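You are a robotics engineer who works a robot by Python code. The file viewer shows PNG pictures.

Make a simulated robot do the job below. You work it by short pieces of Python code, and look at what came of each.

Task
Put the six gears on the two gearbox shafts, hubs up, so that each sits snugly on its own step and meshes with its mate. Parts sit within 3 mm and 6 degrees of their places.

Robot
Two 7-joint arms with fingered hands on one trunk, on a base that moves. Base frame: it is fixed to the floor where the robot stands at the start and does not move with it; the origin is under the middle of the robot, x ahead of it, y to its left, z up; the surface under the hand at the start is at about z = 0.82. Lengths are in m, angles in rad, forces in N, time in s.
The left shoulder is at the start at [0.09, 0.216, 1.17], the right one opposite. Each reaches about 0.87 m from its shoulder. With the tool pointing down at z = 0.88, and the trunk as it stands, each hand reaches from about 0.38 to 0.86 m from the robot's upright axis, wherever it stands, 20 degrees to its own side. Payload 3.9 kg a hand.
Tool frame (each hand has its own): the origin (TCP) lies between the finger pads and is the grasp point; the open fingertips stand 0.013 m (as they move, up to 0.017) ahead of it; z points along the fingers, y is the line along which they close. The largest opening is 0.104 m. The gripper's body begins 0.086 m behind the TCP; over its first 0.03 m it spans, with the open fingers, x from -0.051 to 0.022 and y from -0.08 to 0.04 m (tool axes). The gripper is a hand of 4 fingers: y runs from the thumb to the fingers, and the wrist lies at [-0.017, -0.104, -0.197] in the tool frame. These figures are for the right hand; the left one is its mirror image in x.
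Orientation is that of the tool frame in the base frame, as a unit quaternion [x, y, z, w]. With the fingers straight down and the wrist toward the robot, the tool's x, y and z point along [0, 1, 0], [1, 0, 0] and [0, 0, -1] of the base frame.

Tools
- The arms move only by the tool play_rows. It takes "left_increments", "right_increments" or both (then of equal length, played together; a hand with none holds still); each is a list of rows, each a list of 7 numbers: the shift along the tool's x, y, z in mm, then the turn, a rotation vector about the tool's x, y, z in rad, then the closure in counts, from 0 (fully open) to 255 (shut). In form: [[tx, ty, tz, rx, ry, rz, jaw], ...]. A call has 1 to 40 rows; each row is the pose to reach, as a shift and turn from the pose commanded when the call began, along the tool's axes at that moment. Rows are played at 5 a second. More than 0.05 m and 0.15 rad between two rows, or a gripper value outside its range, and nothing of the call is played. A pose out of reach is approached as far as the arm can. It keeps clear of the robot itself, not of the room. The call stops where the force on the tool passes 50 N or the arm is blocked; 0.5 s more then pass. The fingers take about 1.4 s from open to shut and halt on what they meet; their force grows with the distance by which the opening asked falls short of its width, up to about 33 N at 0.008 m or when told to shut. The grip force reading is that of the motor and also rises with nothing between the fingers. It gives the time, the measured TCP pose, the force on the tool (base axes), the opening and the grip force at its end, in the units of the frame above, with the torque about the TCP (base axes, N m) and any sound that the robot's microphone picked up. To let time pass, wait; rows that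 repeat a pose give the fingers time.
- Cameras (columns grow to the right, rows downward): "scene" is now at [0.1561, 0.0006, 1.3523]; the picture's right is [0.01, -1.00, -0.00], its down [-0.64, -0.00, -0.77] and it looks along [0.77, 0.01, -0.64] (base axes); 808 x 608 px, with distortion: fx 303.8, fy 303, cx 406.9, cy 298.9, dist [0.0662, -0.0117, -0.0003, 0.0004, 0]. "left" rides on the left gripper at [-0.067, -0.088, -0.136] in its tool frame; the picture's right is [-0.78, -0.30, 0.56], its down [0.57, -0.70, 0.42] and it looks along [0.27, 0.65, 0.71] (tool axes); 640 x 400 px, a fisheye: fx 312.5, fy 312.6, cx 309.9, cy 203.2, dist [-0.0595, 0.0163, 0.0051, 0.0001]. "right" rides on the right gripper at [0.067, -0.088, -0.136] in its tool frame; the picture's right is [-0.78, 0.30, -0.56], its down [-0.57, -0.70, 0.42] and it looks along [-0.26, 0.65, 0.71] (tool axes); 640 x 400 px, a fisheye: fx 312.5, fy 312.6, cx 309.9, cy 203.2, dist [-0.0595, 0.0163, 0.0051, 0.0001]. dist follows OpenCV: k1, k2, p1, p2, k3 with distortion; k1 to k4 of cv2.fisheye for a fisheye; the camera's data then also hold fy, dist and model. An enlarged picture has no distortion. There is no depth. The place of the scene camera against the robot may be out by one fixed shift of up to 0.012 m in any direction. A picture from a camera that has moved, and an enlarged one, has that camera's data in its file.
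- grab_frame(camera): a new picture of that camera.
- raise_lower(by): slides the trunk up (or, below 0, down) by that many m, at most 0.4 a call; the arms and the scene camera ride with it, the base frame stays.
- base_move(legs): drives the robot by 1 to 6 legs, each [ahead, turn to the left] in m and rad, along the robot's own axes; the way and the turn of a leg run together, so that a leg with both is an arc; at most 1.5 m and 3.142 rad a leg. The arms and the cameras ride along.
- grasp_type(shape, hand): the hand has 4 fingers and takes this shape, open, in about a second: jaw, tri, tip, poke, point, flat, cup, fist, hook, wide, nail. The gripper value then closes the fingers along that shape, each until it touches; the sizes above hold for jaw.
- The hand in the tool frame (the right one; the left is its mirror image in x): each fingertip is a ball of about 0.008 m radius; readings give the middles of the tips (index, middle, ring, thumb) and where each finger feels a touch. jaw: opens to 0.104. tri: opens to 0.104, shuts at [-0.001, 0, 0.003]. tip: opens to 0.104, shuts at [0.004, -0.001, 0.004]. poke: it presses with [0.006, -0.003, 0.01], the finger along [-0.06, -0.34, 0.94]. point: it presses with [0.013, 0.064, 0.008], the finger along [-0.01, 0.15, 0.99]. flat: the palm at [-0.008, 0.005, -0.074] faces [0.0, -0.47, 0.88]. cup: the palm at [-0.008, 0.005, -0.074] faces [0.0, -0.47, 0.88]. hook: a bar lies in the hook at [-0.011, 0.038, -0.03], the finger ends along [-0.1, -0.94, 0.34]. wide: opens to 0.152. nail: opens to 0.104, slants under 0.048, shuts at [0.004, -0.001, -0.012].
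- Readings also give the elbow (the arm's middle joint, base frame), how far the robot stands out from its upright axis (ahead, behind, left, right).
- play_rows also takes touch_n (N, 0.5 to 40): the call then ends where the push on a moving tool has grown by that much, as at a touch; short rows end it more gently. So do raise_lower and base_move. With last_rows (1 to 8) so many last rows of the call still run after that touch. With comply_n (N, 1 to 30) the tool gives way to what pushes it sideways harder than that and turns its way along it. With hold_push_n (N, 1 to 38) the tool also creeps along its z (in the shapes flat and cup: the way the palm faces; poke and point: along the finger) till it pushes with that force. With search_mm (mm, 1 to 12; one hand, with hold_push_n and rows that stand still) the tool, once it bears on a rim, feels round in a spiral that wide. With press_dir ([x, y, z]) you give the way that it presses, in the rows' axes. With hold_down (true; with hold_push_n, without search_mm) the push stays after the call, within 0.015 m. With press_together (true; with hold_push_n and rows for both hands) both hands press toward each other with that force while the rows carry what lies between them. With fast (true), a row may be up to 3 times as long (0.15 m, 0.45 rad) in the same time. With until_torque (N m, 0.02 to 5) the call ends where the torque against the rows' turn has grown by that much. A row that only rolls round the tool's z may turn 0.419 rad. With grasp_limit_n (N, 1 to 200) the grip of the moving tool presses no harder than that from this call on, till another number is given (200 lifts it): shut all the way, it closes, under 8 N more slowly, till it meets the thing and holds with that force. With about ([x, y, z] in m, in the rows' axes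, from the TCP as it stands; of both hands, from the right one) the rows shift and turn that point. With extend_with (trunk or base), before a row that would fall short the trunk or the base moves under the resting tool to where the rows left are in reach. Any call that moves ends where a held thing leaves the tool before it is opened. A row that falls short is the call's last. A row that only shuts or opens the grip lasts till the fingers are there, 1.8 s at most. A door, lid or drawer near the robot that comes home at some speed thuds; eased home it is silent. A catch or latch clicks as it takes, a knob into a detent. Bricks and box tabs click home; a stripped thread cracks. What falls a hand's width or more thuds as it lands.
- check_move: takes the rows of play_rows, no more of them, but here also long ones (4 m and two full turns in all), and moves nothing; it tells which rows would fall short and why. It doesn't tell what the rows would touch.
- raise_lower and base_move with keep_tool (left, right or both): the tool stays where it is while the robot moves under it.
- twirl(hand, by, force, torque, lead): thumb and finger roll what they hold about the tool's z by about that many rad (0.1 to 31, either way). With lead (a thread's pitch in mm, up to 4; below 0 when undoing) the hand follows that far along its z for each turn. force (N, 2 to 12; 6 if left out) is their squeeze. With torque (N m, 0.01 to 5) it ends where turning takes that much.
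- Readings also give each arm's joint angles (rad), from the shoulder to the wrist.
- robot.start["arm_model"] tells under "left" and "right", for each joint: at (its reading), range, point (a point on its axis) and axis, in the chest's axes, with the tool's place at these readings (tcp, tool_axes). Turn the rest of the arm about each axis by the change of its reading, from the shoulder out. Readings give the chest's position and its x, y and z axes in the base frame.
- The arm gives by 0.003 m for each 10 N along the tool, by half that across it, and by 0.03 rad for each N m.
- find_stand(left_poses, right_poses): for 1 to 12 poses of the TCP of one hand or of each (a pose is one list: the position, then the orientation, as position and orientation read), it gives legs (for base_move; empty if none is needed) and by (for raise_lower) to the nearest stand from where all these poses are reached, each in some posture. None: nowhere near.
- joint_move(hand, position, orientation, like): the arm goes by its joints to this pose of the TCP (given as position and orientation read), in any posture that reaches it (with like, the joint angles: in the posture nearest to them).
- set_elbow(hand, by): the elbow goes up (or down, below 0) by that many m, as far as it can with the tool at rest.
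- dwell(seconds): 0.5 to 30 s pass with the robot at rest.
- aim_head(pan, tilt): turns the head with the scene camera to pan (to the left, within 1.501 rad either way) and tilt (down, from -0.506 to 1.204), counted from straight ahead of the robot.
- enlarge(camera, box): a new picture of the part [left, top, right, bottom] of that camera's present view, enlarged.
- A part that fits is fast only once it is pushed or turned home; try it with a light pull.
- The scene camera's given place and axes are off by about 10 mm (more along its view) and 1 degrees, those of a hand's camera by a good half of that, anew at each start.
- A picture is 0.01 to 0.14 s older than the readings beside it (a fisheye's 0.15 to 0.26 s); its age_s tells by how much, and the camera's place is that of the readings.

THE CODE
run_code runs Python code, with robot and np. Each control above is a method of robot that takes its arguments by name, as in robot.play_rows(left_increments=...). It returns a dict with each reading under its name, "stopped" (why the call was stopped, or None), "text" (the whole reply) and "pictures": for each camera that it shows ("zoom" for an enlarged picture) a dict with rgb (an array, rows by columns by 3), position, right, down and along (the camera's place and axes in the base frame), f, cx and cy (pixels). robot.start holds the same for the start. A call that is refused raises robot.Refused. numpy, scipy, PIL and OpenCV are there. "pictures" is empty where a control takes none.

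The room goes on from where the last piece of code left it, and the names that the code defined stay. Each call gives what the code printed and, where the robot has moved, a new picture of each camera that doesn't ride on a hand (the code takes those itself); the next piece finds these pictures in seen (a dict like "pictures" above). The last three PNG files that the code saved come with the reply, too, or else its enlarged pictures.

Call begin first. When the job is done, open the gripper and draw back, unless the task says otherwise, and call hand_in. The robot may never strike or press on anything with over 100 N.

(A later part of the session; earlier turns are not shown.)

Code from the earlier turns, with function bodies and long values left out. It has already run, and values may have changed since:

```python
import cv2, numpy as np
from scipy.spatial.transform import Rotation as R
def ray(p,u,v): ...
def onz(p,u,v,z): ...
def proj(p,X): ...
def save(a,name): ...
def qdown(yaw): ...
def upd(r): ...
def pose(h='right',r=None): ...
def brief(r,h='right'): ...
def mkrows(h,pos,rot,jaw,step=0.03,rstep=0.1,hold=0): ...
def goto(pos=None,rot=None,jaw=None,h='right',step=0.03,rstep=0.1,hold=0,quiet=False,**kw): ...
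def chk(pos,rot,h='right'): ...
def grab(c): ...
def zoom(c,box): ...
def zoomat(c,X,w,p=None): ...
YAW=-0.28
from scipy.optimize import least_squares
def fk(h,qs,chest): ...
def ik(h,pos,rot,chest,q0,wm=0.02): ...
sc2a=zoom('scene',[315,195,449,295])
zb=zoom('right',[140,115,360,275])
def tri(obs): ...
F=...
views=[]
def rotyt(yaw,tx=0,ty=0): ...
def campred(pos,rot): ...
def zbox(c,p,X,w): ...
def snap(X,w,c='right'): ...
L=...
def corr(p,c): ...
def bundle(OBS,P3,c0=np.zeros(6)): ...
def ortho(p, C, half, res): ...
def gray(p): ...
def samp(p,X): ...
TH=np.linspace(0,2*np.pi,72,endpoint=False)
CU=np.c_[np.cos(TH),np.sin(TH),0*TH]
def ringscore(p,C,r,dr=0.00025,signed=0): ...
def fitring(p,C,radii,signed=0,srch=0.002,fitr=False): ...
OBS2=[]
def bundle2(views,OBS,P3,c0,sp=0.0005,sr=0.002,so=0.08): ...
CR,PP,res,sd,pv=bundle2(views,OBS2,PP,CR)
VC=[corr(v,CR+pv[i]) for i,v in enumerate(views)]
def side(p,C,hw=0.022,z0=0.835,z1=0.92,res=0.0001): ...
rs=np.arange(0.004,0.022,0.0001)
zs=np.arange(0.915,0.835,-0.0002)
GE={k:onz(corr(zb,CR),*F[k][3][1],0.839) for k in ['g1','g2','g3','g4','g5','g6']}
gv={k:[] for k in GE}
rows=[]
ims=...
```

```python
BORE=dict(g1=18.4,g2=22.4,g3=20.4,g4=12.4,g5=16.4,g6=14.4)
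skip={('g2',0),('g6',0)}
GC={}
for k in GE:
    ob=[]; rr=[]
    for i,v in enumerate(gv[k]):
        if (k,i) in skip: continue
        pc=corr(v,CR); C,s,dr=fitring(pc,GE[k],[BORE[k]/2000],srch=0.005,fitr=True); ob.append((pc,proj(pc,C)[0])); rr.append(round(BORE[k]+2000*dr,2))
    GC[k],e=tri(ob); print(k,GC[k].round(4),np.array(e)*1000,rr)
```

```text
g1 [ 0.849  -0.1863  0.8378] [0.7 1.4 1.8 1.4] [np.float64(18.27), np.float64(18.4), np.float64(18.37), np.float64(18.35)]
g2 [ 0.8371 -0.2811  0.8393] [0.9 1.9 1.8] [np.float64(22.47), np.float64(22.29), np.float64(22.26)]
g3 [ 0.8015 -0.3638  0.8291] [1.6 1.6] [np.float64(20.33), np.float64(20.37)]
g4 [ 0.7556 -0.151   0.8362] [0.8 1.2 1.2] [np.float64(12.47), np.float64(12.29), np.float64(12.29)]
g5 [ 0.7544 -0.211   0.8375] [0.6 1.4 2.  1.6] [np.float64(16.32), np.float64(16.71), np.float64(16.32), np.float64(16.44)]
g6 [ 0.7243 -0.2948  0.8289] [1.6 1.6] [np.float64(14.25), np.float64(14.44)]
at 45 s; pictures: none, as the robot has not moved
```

```python
ALL=[(views[i],k,uv) for i,k,uv in OBS2]
for k in GE:
    for i,v in enumerate(gv[k]):
        if (k,i) in skip: continue
        pc=corr(v,CR); C,s,dr=fitring(pc,GE[k],[BORE[k]/2000],srch=0.005,fitr=True); ALL.append((v,k,proj(pc,C)[0]))
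def bundle3(OBS,P3,c0,sp=0.0005,sr=0.002,so=0.1):
    keys=sorted({k for _,k,_ in OBS}); ids=sorted({tuple(p['position']) for p,_,_ in OBS}); nv=len(ids); nk=len(keys)
    idx=[ids.index(tuple(p['position'])) for p,_,_ in OBS]; ki=[keys.index(k) for _,k,_ in OBS]
    Ms=[];ds=[];os_=[]
    for p,_,uv in OBS:
        pc=corr(p,np.zeros(6)); M=np.array([pc['right'],pc['down'],pc['along']]).T; o,d=ray(pc,*uv); Ms.append(M); ds.append(M.T@d); os_.append(o)
    Ms,ds,os_=map(np.array,(Ms,ds,os_))
    def f(x):
        pv=x[6+3*nk:].reshape(-1,6); c=x[:6]+pv[idx]; X=x[6:6+3*nk].reshape(-1,3)[ki]
        o=os_+np.einsum('nij,nj->ni',Ms,c[:,:3]); d=np.einsum('nij,nj->ni',Ms,R.from_rotvec(c[:,3:]).apply(ds))
        return np.r_[(np.cross(X-o,d)*1000/so).ravel(),(pv/np.r_[[sp]*3,[sr]*3]).ravel(),x[:3]/0.005,x[3:6]/0.008]
    x0=np.r_[c0,np.concatenate([P3[k] for k in keys]),np.zeros(6*nv)]
    s=least_squares(f,x0,x_scale=0.001,loss='soft_l1',f_scale=2)
    sd=np.sqrt(np.diag(np.linalg.inv(s.jac.T@s.jac)))
    return s.x[:6],{k:s.x[6+3*i:9+3*i] for i,k in enumerate(keys)},np.linalg.norm(s.fun[:3*len(OBS)].reshape(-1,3),axis=1)*so,sd,dict(zip(ids,s.x[6+3*nk:].reshape(-1,6)))
CR2,PP2,res,sd,PV=bundle3(ALL,{**PP,**GC},CR)
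print(CR2.round(4),sd[:6].round(4)); print({k:v.round(4) for k,v in PP2.items()}); print(res.round(2)); 
for k,v in PV.items(): print(np.array(k),(v*1000).round(1))
print(np.linalg.norm(PP2['A']-PP2['B']))
```

```text
[ 0.005   0.0083 -0.0039 -0.0036  0.0098  0.0093] [0.0008 0.0007 0.0015 0.0021 0.0019 0.0023]
{'A': array([ 0.5774, -0.1709,  0.9107]), 'B': array([ 0.5634, -0.2182,  0.9106]), 'g1': array([ 0.8498, -0.1865,  0.8367]), 'g2': array([ 0.8386, -0.2818,  0.8368]), 'g3': array([ 0.797 , -0.3615,  0.8368]), 'g4': array([ 0.7558, -0.151 ,  0.8371]), 'g5': array([ 0.7547, -0.2113,  0.8369]), 'g6': array([ 0.722 , -0.2945,  0.8366]), 'h1': array([ 0.5644, -0.1241,  0.8494]), 'h2': array([ 0.614 , -0.1389,  0.8496]), 'h3': array([ 0.6191, -0.2091,  0.8494]), 'h4': array([ 0.5878, -0.2684,  0.8494]), 'h5': array([ 0.5151, -0.2466,  0.8495]), 'h6': array([ 0.5217, -0.1799,  0.8494])}
[0.06 0.04 0.02 0.03 0.05 0.03 0.07 0.03 0.01 0.01 0.01 0.05 0.04 0.05
 0.01 0.02 0.04 0.06 0.01 0.03 0.03 0.05 0.06 0.04 0.   0.01 0.   0.01
 0.04 0.12 0.04 0.01 0.08 0.01 0.04 0.22 0.03 0.02 0.02 0.05 0.05 0.07
 0.03 0.03 0.02 0.04 0.05 0.01 0.04 0.02 0.02 0.03 0.02 0.03 0.06 0.09
 0.02 0.03 0.04 0.03 0.03 0.03 0.03 0.08 0.03 0.03 0.   0.   0.   0.12
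 0.11 0.19 0.09 0.13 0.08 0.06 0.04 0.04]
[ 0.4516 -0.1264  1.0807] [ 0.   1.   0.7 -1.4  0.8  0.9]
[ 0.4838 -0.1598  1.107 ] [-0.3  0.4  0.3 -0.  -0.6 -0.2]
[ 0.5104 -0.2166  1.1406] [-0.3 -0.3  0.   0.1 -0.4  0.6]
[ 0.5135 -0.1048  1.0902] [ 0.  -0.5 -0.2 -1.   0.6 -0.8]
[ 0.5176 -0.1889  1.117 ] [ 0.   0.4 -0.2 -0.4 -1.1  0.5]
[ 0.5187 -0.1739  1.1172] [ 0.3 -0.4 -0.2  0.4 -0.3  1.5]
[ 0.5325 -0.1627  1.1178] [-0.3  0.4  0.1 -0.4 -0.9 -0.9]
[ 0.5449 -0.1618  1.1167] [ 0.2 -0.  -0.1  0.5  0.6 -0.7]
[ 0.5518 -0.178   1.1491] [-0.5 -0.7 -0.2  3.5  0.8 -0.1]
[ 0.5678 -0.1531  1.1259] [ 1.3 -0.1 -0.2 -0.4  0.5 -0.1]
[ 0.6108 -0.2413  1.0894] [-0.5 -0.9  1.7  1.2 -0.2  1.8]
[ 0.6343 -0.133   1.0877] [ 0.3  0.1 -0.7 -0.6  1.3  0.3]
[ 0.6941 -0.2617  1.0871] [ 0.9  1.  -0.4 -2.3  2.1 -2.8]
[ 0.7322 -0.1526  1.0881] [-0.5 -0.2  0.   1.2 -3.1  0.3]
0.04936162372930408
at 45 s; pictures: none, as the robot has not moved
```

```python
CR=CR2; PP=PP2
def cc(p): return corr(p,CR+PV.get(tuple(p['position']),np.zeros(6)))
for k in GE:
    ps=[cc(v) for i,v in enumerate(gv[k]) if (k,i) not in skip]
    C=PP[k]
    # hub radius
    rs_=np.arange(BORE[k]/2000+0.001,0.019,0.0001)
    sc=[sum(ringscore(p,C-[0,0,0.0005],r_) for p in ps) for r_ in rs_]
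    # teeth: coherent harmonic across views as function of z
    best=[]
    th=np.linspace(0,2*np.pi,720,endpoint=False); U=np.c_[np.cos(th),np.sin(th),0*th]
    N0=dict(g1=32,g2=21,g3=24,g4=18,g5=13,g6=27)[k]; rp=N0*1.1e-3
    for z in np.arange(0.824,0.835,0.0005):
        I=sum(samp(p,np.array([C[0],C[1],z])+U*(rp-0.0005)) for p in ps); Fq=np.abs(np.fft.rfft(I-I.mean()))/720
        n=8+np.argmax(Fq[8:40]); best.append((Fq[n].round(1),n,round(z,4)))
    print(k,'hub d',round(2000*rs_[np.argmax(sc)],1),sorted(best)[::-1][:3])
ims=[ortho(cc(gv[k][i]),[PP[k][0],PP[k][1],0.8298],0.04,0.000125) for k,i in (('g1',1),('g2',2),('g3',0),('g4',1),('g5',1),('g6',1))]
for im,k in zip(ims,GE):
    N0=dict(g1=32,g2=21,g3=24,g4=18,g5=13,g6=27)[k]
    for r_ in (N0*1.1+2.2,N0*1.1-2.75): cv2.circle(im,(320,320),int(round(r_*8)),(255,255,0),1)
save(np.vstack([np.hstack(ims[:3]),np.hstack(ims[3:])]),'m.png')
```

```text
g1 hub d 29.8 [(np.float64(49.1), np.int64(31), np.float64(0.828)), (np.float64(48.5), np.int64(31), np.float64(0.8285)), (np.float64(46.7), np.int64(31), np.float64(0.8275))]
g2 hub d 31.6 [(np.float64(41.4), np.int64(21), np.float64(0.8285)), (np.float64(41.1), np.int64(21), np.float64(0.829)), (np.float64(39.6), np.int64(21), np.float64(0.828))]
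g3 hub d 30.6 [(np.float64(37.3), np.int64(23), np.float64(0.8285)), (np.float64(37.0), np.int64(23), np.float64(0.828)), (np.float64(35.5), np.int64(23), np.float64(0.829))]
g4 hub d 23.6 [(np.float64(47.1), np.int64(18), np.float64(0.8285)), (np.float64(46.7), np.int64(18), np.float64(0.829)), (np.float64(46.5), np.int64(18), np.float64(0.828))]
g5 hub d 22.8 [(np.float64(61.7), np.int64(13), np.float64(0.8285)), (np.float64(60.7), np.int64(13), np.float64(0.829)), (np.float64(60.2), np.int64(13), np.float64(0.828))]
g6 hub d 25.8 [(np.float64(44.2), np.int64(26), np.float64(0.827)), (np.float64(44.1), np.int64(26), np.float64(0.8275)), (np.float64(43.9), np.int64(26), np.float64(0.8265))]
at 45 s; pictures: m.png
```

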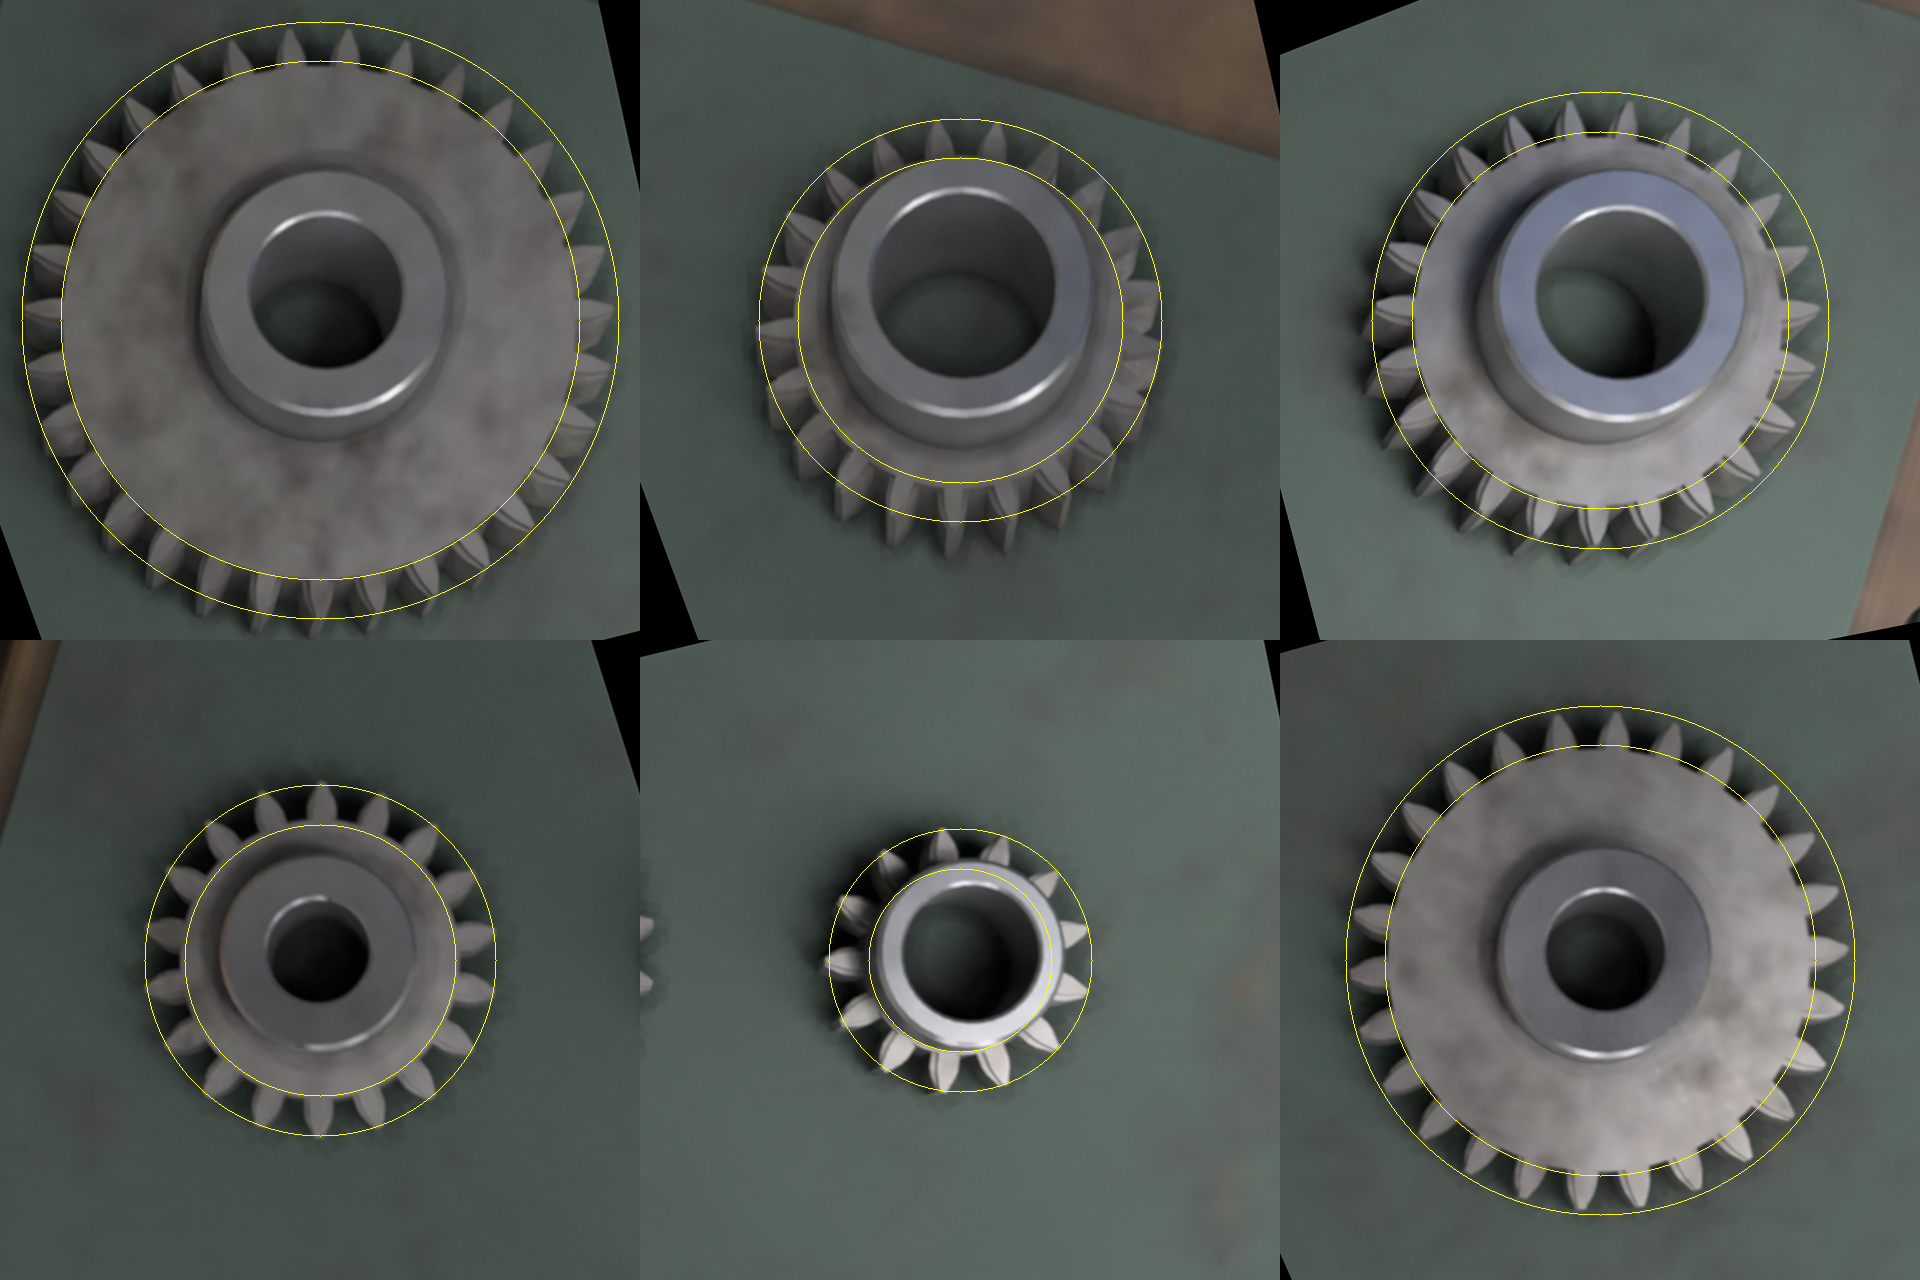

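```python
NT=dict(g1=31,g2=21,g3=23,g4=18,g5=13,g6=26)
goto([0.66,-0.22,1.0],qdown(YAW+1.2))
r=upd(robot.grasp_type(shape='tri',hand='right'))
TAB={}
ims=[]
for j in (0,60,100,140,180):
    r=goto(jaw=j,hold=3,quiet=True); TAB[j]=r['right_grip_width']
    print(j,r['right_grip_width'],r['right_fingertips'],r['right_grasp_force'])
    if j in (100,180):
        p=grab('scene'); ims.append(zbox('scene',p,pose()[0]+[0,0,0.04],120)['rgb']); 
save(np.hstack(ims),'m.png'); save(grab('right')['rgb'],'right.png')
print(r['text'])
```

```text
t=47.7 stop=None p=[ 0.6622 -0.2207  1.0016] yaw=52.7 z=[ 0.004 -0.001 -1.   ] F=[0.3, 0.3, -0.4] T=[0.02, 0.0, -0.03] w=0.1036 g=0.2
0 0.1037 [[0.0122, 0.059, 0.0027], [-0.0113, 0.0591, 0.0036], [-0.0298, -0.0066, -0.0541], [0.0, -0.0605, 0.0004]] 0.1
60 0.0792 [[0.0112, 0.0468, 0.0036], [-0.0105, 0.0478, 0.004], [-0.0292, -0.0071, -0.0529], [0.0001, -0.0484, 0.0023]] 0.0
100 0.0634 [[0.0111, 0.0388, 0.0042], [-0.0111, 0.0393, 0.0035], [-0.0295, -0.0068, -0.0545], [-0.0002, -0.0393, 0.0034]] 0.0
140 0.0464 [[0.0101, 0.0302, 0.0046], [-0.0104, 0.0308, 0.0032], [-0.0295, -0.0068, -0.0545], [-0.0007, -0.0316, 0.0034]] 0.0
180 0.0276 [[0.0091, 0.0229, 0.0034], [-0.011, 0.0224, 0.0041], [-0.0295, -0.0068, -0.0545], [-0.0006, -0.0239, 0.0026]] 0.0
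clock: 56.4
left_position: [0.6608, 0.014, 1.1881]
left_orientation: [0.709, 0.706, 0.0, -0.001]
left_wrist_force: [0.4, 0.1, -0.5]
left_mean force: [0.01, 0.1, 0.01]
left_ft_torque: [-0.02, 0.01, 0.01]
left_grip_width: 0.1036
left_grasp_force: 0.1
left_shape: jaw
left_fingertips: [[-0.0121, 0.0591, 0.003], [0.0108, 0.0597, 0.0039], [0.0349, 0.0605, 0.0003], [0.0005, -0.0599, 0.0009]]
left_joint angles: [1.738, 0.871, -0.977, 1.484, -1.848, 1.651, -2.197]
left_elbow: [0.4311, 0.3252, 1.2673]
right_position: [0.6622, -0.2208, 1.0014]
right_orientation: [0.321, 0.947, -0.001, 0.001]
right_wrist_force: [0.2, 1.0, -0.3]
right_mean force: [-0.15, 0.04, 0.14]
right_ft_torque: [0.01, 0.0, -0.01]
right_grip_width: 0.0276
right_grasp_force: 0.0
right_shape: tri
right_fingertips: [[0.0091, 0.0229, 0.0034], [-0.011, 0.0224, 0.0041], [-0.0295, -0.0068, -0.0545], [-0.0006, -0.0239, 0.0026]]
right_joint angles: [0.658, 1.136, -0.34, 1.958, 1.508, -1.326, -0.164]
right_elbow: [0.3149, -0.4641, 1.0809]
right joints allow a turn about the tool's z of: [2.967, -2.793]
trunk travel left (down, up): [-0.6, 0.34]
robot x, y, heading: [0.0877, -0.0035, -0.004]
stands out: [0.649, 0.235, 0.402, 0.542]
chest position: [0.0892, 0.0001, 1.1469]
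chest axes: [[1.0, -0.0031, -0.0002], [0.0031, 1.0, 0.0001], [0.0002, -0.0001, 1.0]]
head pan, tilt: [-0.499, 0.902]
at 56 s; pictures: scene, m.png, right.png
```

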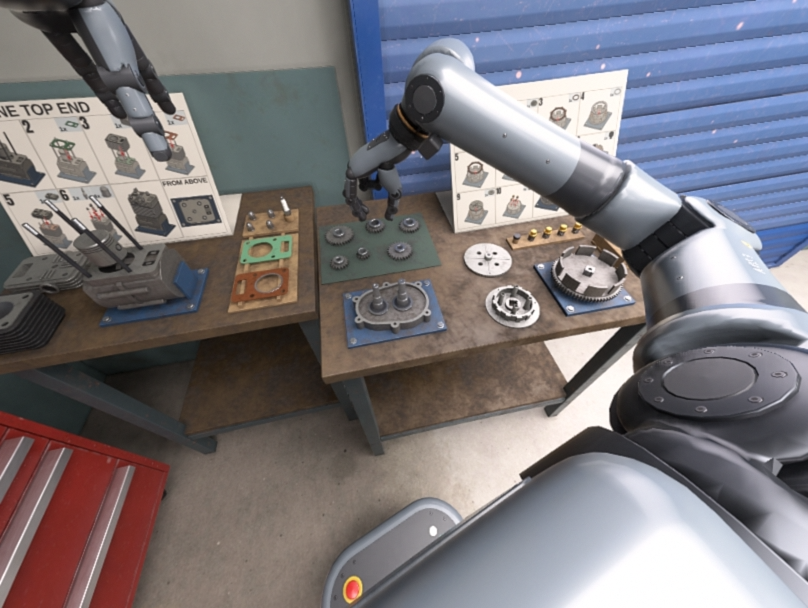

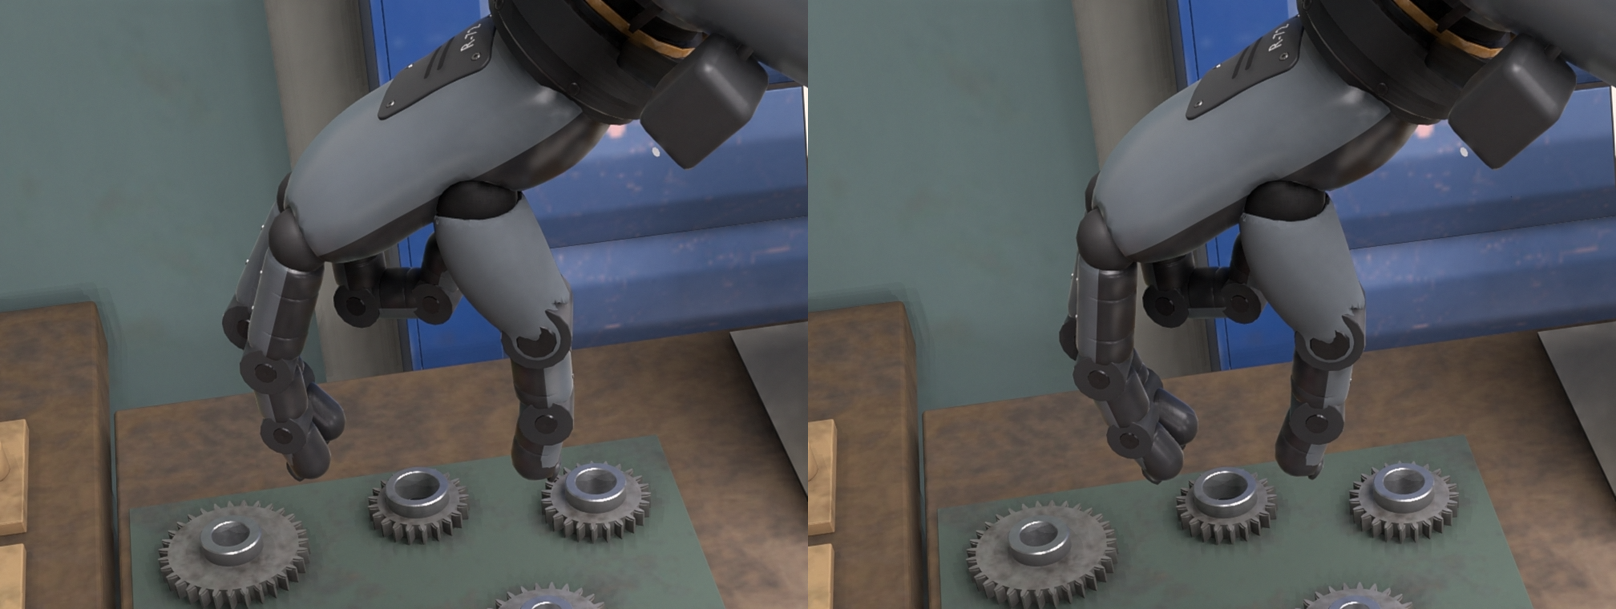

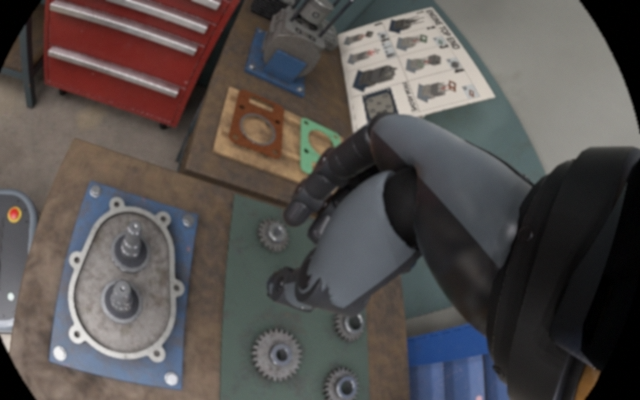

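```python
s0=robot.start['pictures']['scene']; s1=seen['scene']
print('board TL',tri([(s0,(633,192)),(s1,(448,93))])); print('board BL',onz(s1,455,232,0.82),'back',onz(s1,435,193,0.82))
def jaw_for(w): return int(round(np.interp(w,[0.0,0.0276,0.0464,0.0634,0.0792,0.1037],[255,180,140,100,60,0])))
HUB=dict(g1=30.2,g2=32,g3=30.6,g4=24,g5=23,g6=26)
Q0=qdown(-0.288)
def tcp_for(C,rot,off): return np.array(C)-rot.apply(off)
g='g3'
goto([0.74,-0.28,0.96],Q0,jaw=jaw_for(HUB[g]/1000+0.006))
pos=tcp_for([PP[g][0],PP[g][1],0.875],Q0,[-0.0005,0.001,0])
goto(pos,Q0); goto(pos,Q0,hold=1)
z=snap(PP[g],150); print(z['r']['right_fingertips'],z['r']['right_elbow'],z['r']['right_joint angles'])
```

```text
board TL (array([ 0.35755739, -0.1433312 ,  1.27503656]), [np.float64(0.0006), np.float64(0.0006)])
board BL [ 0.7057282  -0.45320259  0.82      ] back [ 0.87916221 -0.50067328  0.82      ]
t=59.6 stop=None p=[ 0.7392 -0.2801  0.9583] yaw=-16.7 z=[-0.001  0.004 -1.   ] F=[-0.5, -0.8, -0.7] T=[0.01, 0.0, -0.01] w=0.0356 g=0.1
t=61.2 stop=None p=[ 0.7954 -0.3592  0.8766] yaw=-16.4 z=[ 0.  0. -1.] F=[0.0, 0.7, 0.1] T=[0.0, -0.01, 0.0] w=0.0356 g=0.1
t=61.8 stop=None p=[ 0.796  -0.3601  0.8732] yaw=-16.4 z=[ 0.  0. -1.] F=[0.4, 0.0, -0.7] T=[0.06, 0.0, 0.05] w=0.0356 g=0.0
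[[0.0089, 0.0268, 0.0036], [-0.0108, 0.0273, 0.0045], [-0.0295, -0.0068, -0.0545], [0.0002, -0.0282, 0.0029]] [0.351, -0.4218, 1.04] [0.73, 0.939, -0.658, 1.436, 0.691, -1.148, 0.829]
at 62 s; pictures: scene, 135_zoom.png
```

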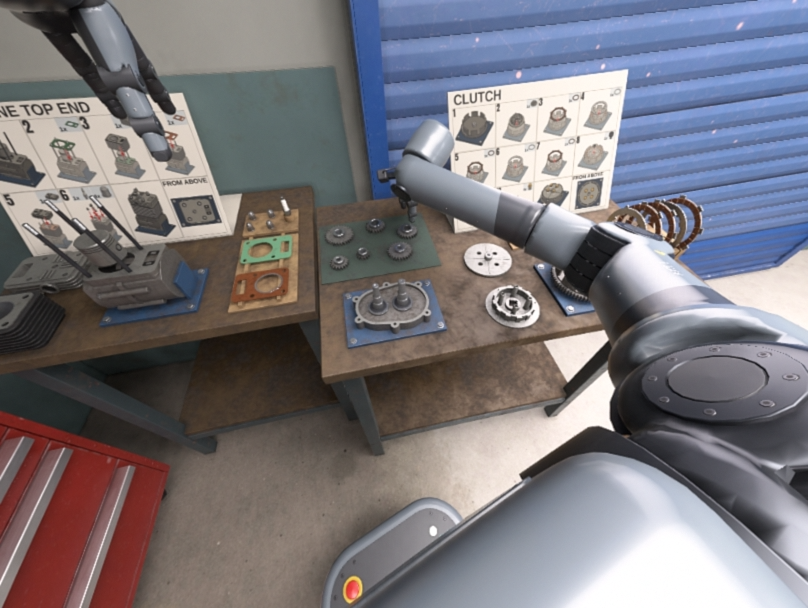

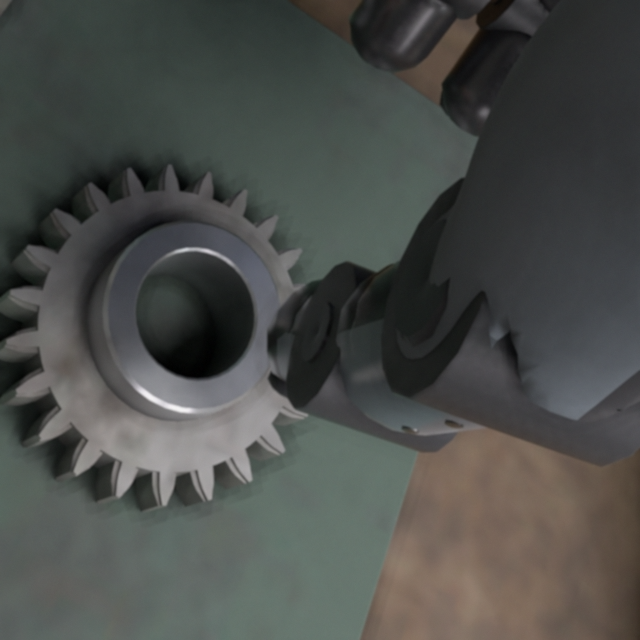

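```python
def cam(p): return corr(p,CR)
def intool(X,r):
    p,q=pose('right',r); return q.inv().apply(np.array(X)-p)
pc=cam(z); C,s,dr=fitring(pc,PP[g],[BORE[g]/2000],srch=0.004,fitr=True)
print(C.round(4),s,dr,intool(C,z['r']).round(4))
pos=tcp_for([C[0],C[1],0.853],Q0,[-0.0005,0.001,0])
goto(pos,Q0,hold=2)
z=snap(PP[g],150); pc=cam(z); C,s,dr=fitring(pc,C,[BORE[g]/2000],srch=0.003,fitr=True); brief(z['r'])
print(C.round(4),s,dr,intool(C,z['r']).round(4))
```

```text
[ 0.7971 -0.3605  0.8368] 2.1522033259704783 -3.473633496043733e-05 [-0.0001  0.0011  0.0364]
t=63.1 stop=None p=[ 0.7967 -0.3601  0.8544] yaw=-16.4 z=[ 0.  0. -1.] F=[1.0, -0.1, -0.9] T=[0.0, 0.0, 0.03] w=0.0356 g=0.1
t=63.6 stop=None p=[ 0.7968 -0.3602  0.8544] yaw=-16.4 z=[ 0.  0. -1.] F=[-0.1, -0.2, -0.9] T=[-0.02, -0.04, 0.01] w=0.0356 g=0.0
[ 0.7959 -0.3621  0.8368] 2.438989813145783 1.181363684127212e-05 [-0.0021 -0.0003  0.0176]
at 64 s; pictures: scene, 140_zoom.png
```

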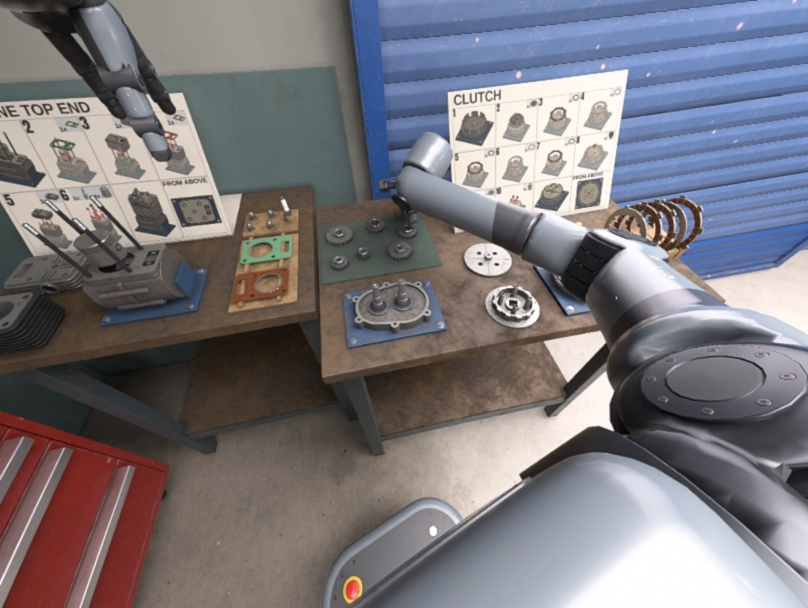

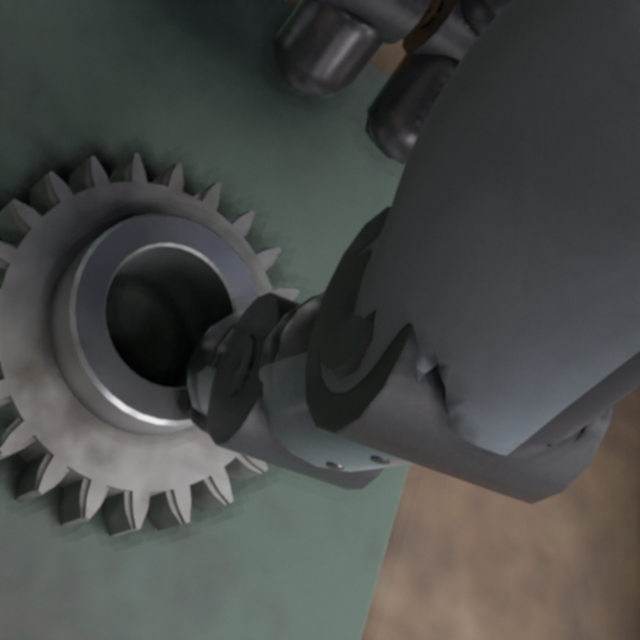

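```python
def overlay(z,extra=[],name='m.png',c=None):
    pc=c or cam(z); im=z['rgb'].copy(); p,q=pose('right',z['r'])
    for t in z['r']['right_fingertips']:
        X=p+q.apply(t); d=X-pc['position']; d/=np.linalg.norm(d); e1=np.cross(d,[0,0,1]); e1/=np.linalg.norm(e1); e2=np.cross(d,e1)
        uv=proj(pc,X+0.008*(np.outer(np.cos(TH),e1)+np.outer(np.sin(TH),e2)))
        cv2.polylines(im,[np.round(uv*8).astype(np.int32)],True,(255,255,0),1,cv2.LINE_AA,3)
    for C,r_,col in extra:
        cv2.polylines(im,[np.round(proj(pc,np.array(C)+CU*r_)*8).astype(np.int32)],True,col,1,cv2.LINE_AA,3)
    if name: save(im,name)
    return im
overlay(z,[(C,0.0102,(255,0,0)),(C,0.0153,(255,0,0))])
p=grab('scene'); zs_=zbox('scene',p,PP[g]+[0,0,0.02],70)
```

```text
at 64 s; pictures: m.png
```

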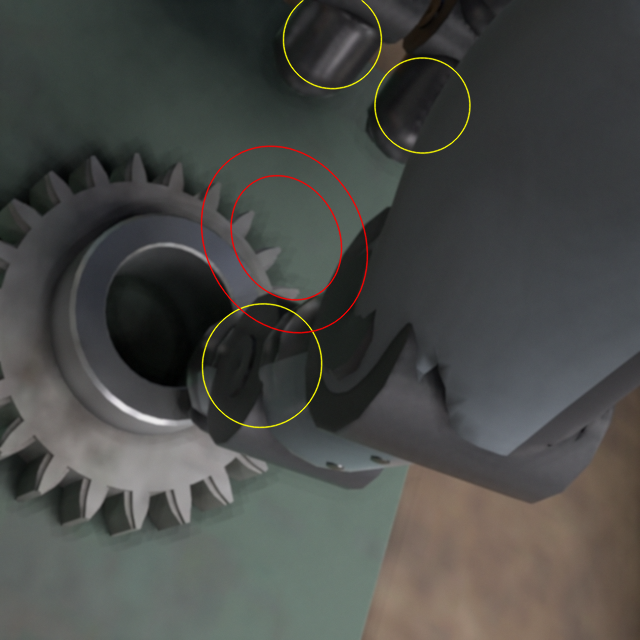

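```python
save(zs_['rgb'],'s.png')
print({k:v for k,v in z.items() if k not in('rgb','r','full','_g')})
print({k:v for k,v in z['full'].items() if k not in('rgb','r','full','_g')})
print(onz(cam(z),172,314,0.8368))
fu=z['full']; fu['r']=z['r']
im=overlay(fu,[(PP[k],HUB[k]/2000,(255,0,0)) for k in GE],name=None); save(cv2.resize(im,None,fx=2,fy=2),'m.png')
```

```text
{'position': array([ 0.7304, -0.2717,  0.9902]), 'right': array([ 0.0647, -0.8278,  0.5573]), 'down': array([-0.8332, -0.3522, -0.4264]), 'along': array([ 0.5492, -0.4368, -0.7124]), 'f': 1183.9, 'cx': 368.5, 'cy': 24.2, 'age_s': 0.242}
{'position': array([ 0.7304, -0.2717,  0.9902]), 'right': array([ 0.0647, -0.8278,  0.5573]), 'down': array([-0.8332, -0.3522, -0.4264]), 'along': array([ 0.5492, -0.4368, -0.7124]), 'f': 312.5, 'cx': 309.9, 'cy': 203.2, 'fy': 312.6, 'dist': array([-0.0595,  0.0163,  0.0051,  0.0001]), 'model': 'fisheye', 'age_s': 0.242}
[ 0.7788263  -0.34440257  0.8368    ]
at 64 s; pictures: s.png, m.png
```

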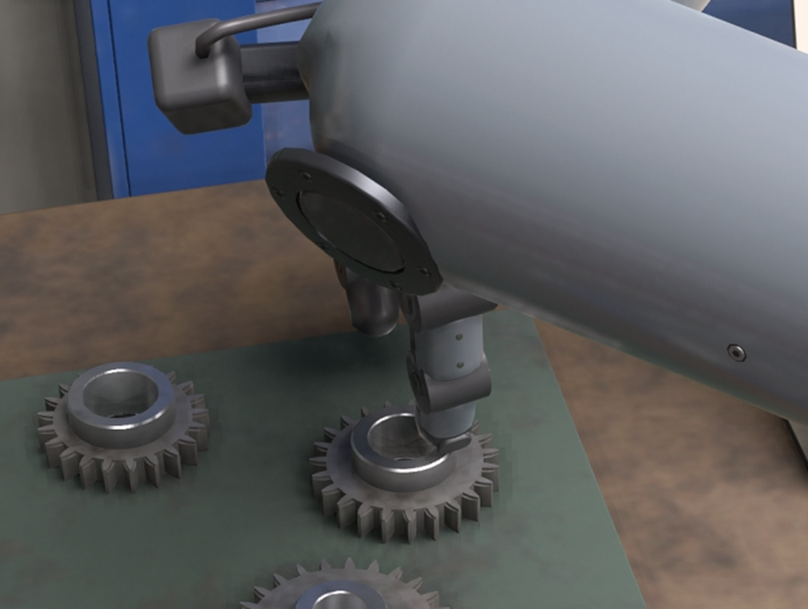

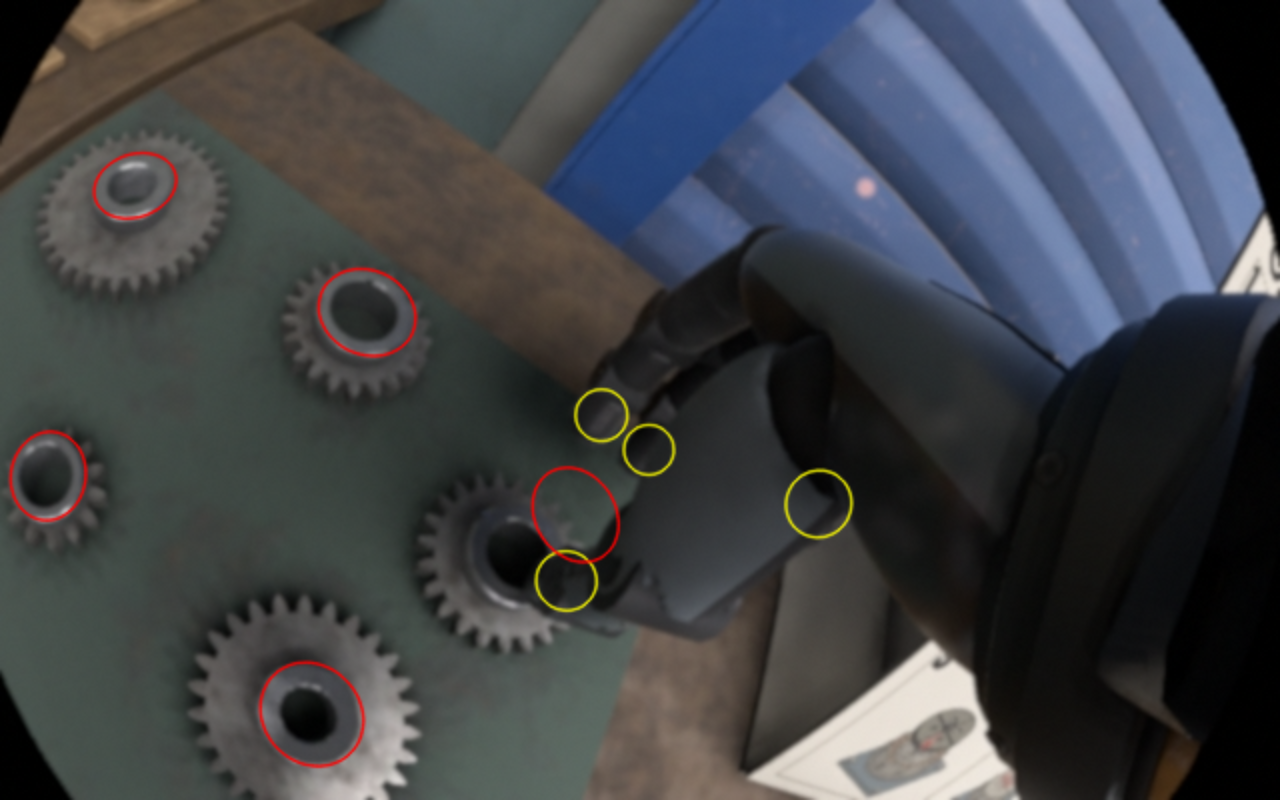

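```python
goto(pose()[0]+[0,0,0.03],Q0)
goto([0.72,-0.30,0.98],Q0,hold=1)
now=zoom('scene',[315,195,449,295])
save(np.hstack([sc2a['rgb'],now['rgb']]),'s.png')
r=upd(robot.dwell(seconds=0.5)); fu=grab('right'); fu['r']=r
im=overlay(fu,[(PP[k],HUB[k]/2000,(255,0,0)) for k in GE],name=None); save(cv2.resize(im,None,fx=2,fy=2),'m.png'); print(r['text'][-300:])
```

```text
t=64.5 stop=None p=[ 0.7975 -0.3611  0.8837] yaw=-16.5 z=[ 0.  0. -1.] F=[-0.2, 0.1, -0.1] T=[0.02, 0.02, -0.01] w=0.0356 g=0.1
t=66.1 stop=None p=[ 0.7209 -0.3     0.9797] yaw=-16.5 z=[ 0.  0. -1.] F=[0.6, 0.3, -0.9] T=[-0.02, 0.01, 0.01] w=0.0358 g=0.1
3, 1.0672]
trunk travel left (down, up): [-0.6, 0.34]
robot x, y, heading: [0.0877, -0.0035, -0.004]
stands out: [0.694, 0.235, 0.402, 0.531]
chest position: [0.0887, -0.0008, 1.1459]
chest axes: [[1.0, -0.0031, -0.0003], [0.0031, 1.0, 0.0002], [0.0003, -0.0002, 1.0]]
head pan, tilt: [-0.499, 0.902]
at 67 s; pictures: scene, s.png, m.png
```

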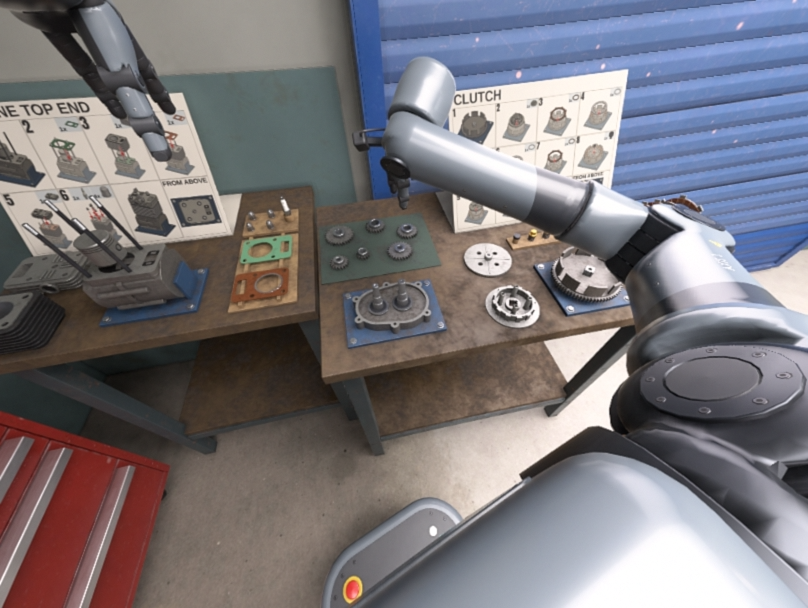

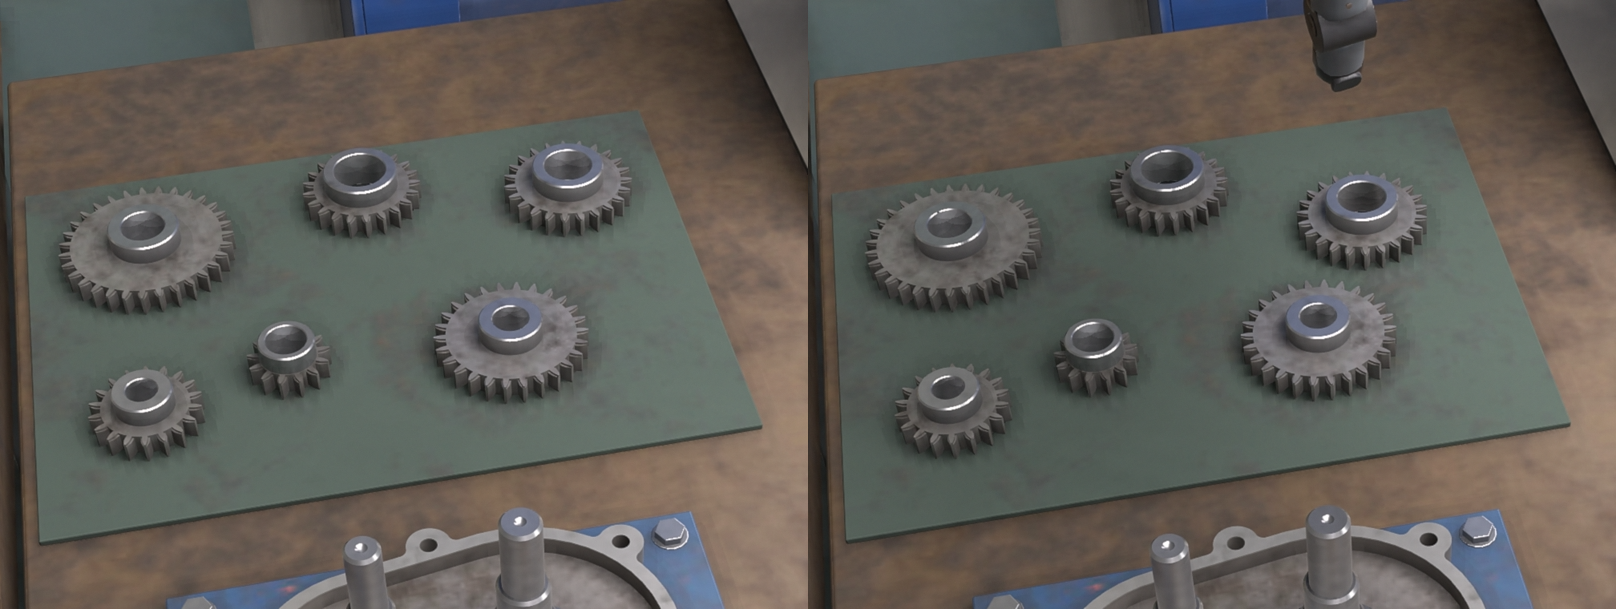

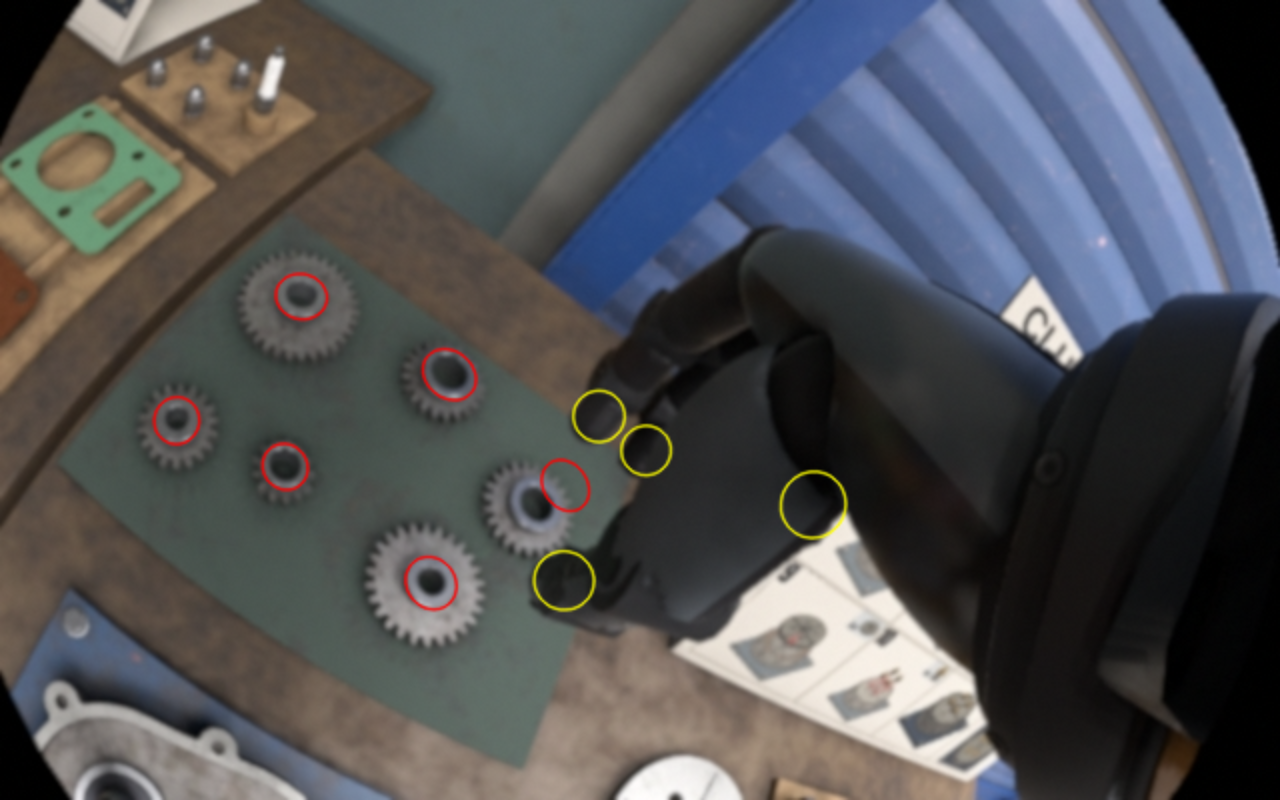

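```python
def findgear(z,g,C0,srch=0.004):
    pc=cam(z)
    C,s,dr=fitring(pc,C0,[BORE[g]/2000],signed=1,srch=srch,fitr=True)
    return C,s,dr
GP={k:PP[k].copy() for k in GE}; GP['g3']=np.array([0.7788,-0.3444,0.8368])
OFF=np.array([-0.0005,0.001,0])
def hover(g,zt,rot=None,w=130):
    rot=rot or Q0
    goto(tcp_for([GP[g][0],GP[g][1],zt],rot,OFF),rot,hold=2,quiet=True)
    z=snap(GP[g],w); brief(z['r']); C,s,dr=findgear(z,g,GP[g]); 
    print(g,C.round(4),'score',round(s,2),'dr',round(dr*1000,2),'in tool',(intool(C,z['r'])*1000).round(1))
    return z,C,s
z1,C,s=hover('g3',0.875); GP['g3']=C
z2,C2,s2=hover('g3',0.856)
save(np.hstack([overlay(z1,[(C,0.0102,(255,0,0)),(C,0.0153,(255,0,0))],None),overlay(z2,[(C2,0.0102,(255,0,0)),(C2,0.0153,(255,0,0))],None)]),'m.png')
```

```text
t=69.5 stop=None p=[ 0.7766 -0.3418  0.8766] yaw=-16.4 z=[ 0.001 -0.002 -1.   ] F=[-0.7, -1.6, -0.2] T=[0.02, 0.0, 0.02] w=0.0358 g=0.1
g3 [ 0.7774 -0.3445  0.8368] score 6.14 dr -0.07 in tool [-2.3  1.5 39.8]
t=71.0 stop=None p=[ 0.7758 -0.3442  0.8548] yaw=-17.0 z=[ 0.  0. -1.] F=[-0.1, 0.2, -0.7] T=[0.03, 0.01, 0.01] w=0.0358 g=0.1
g3 [ 0.7794 -0.3459  0.8368] score 7.4 dr 0.06 in tool [-0.6  3.9 18. ]
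at 71 s; pictures: scene, m.png
```

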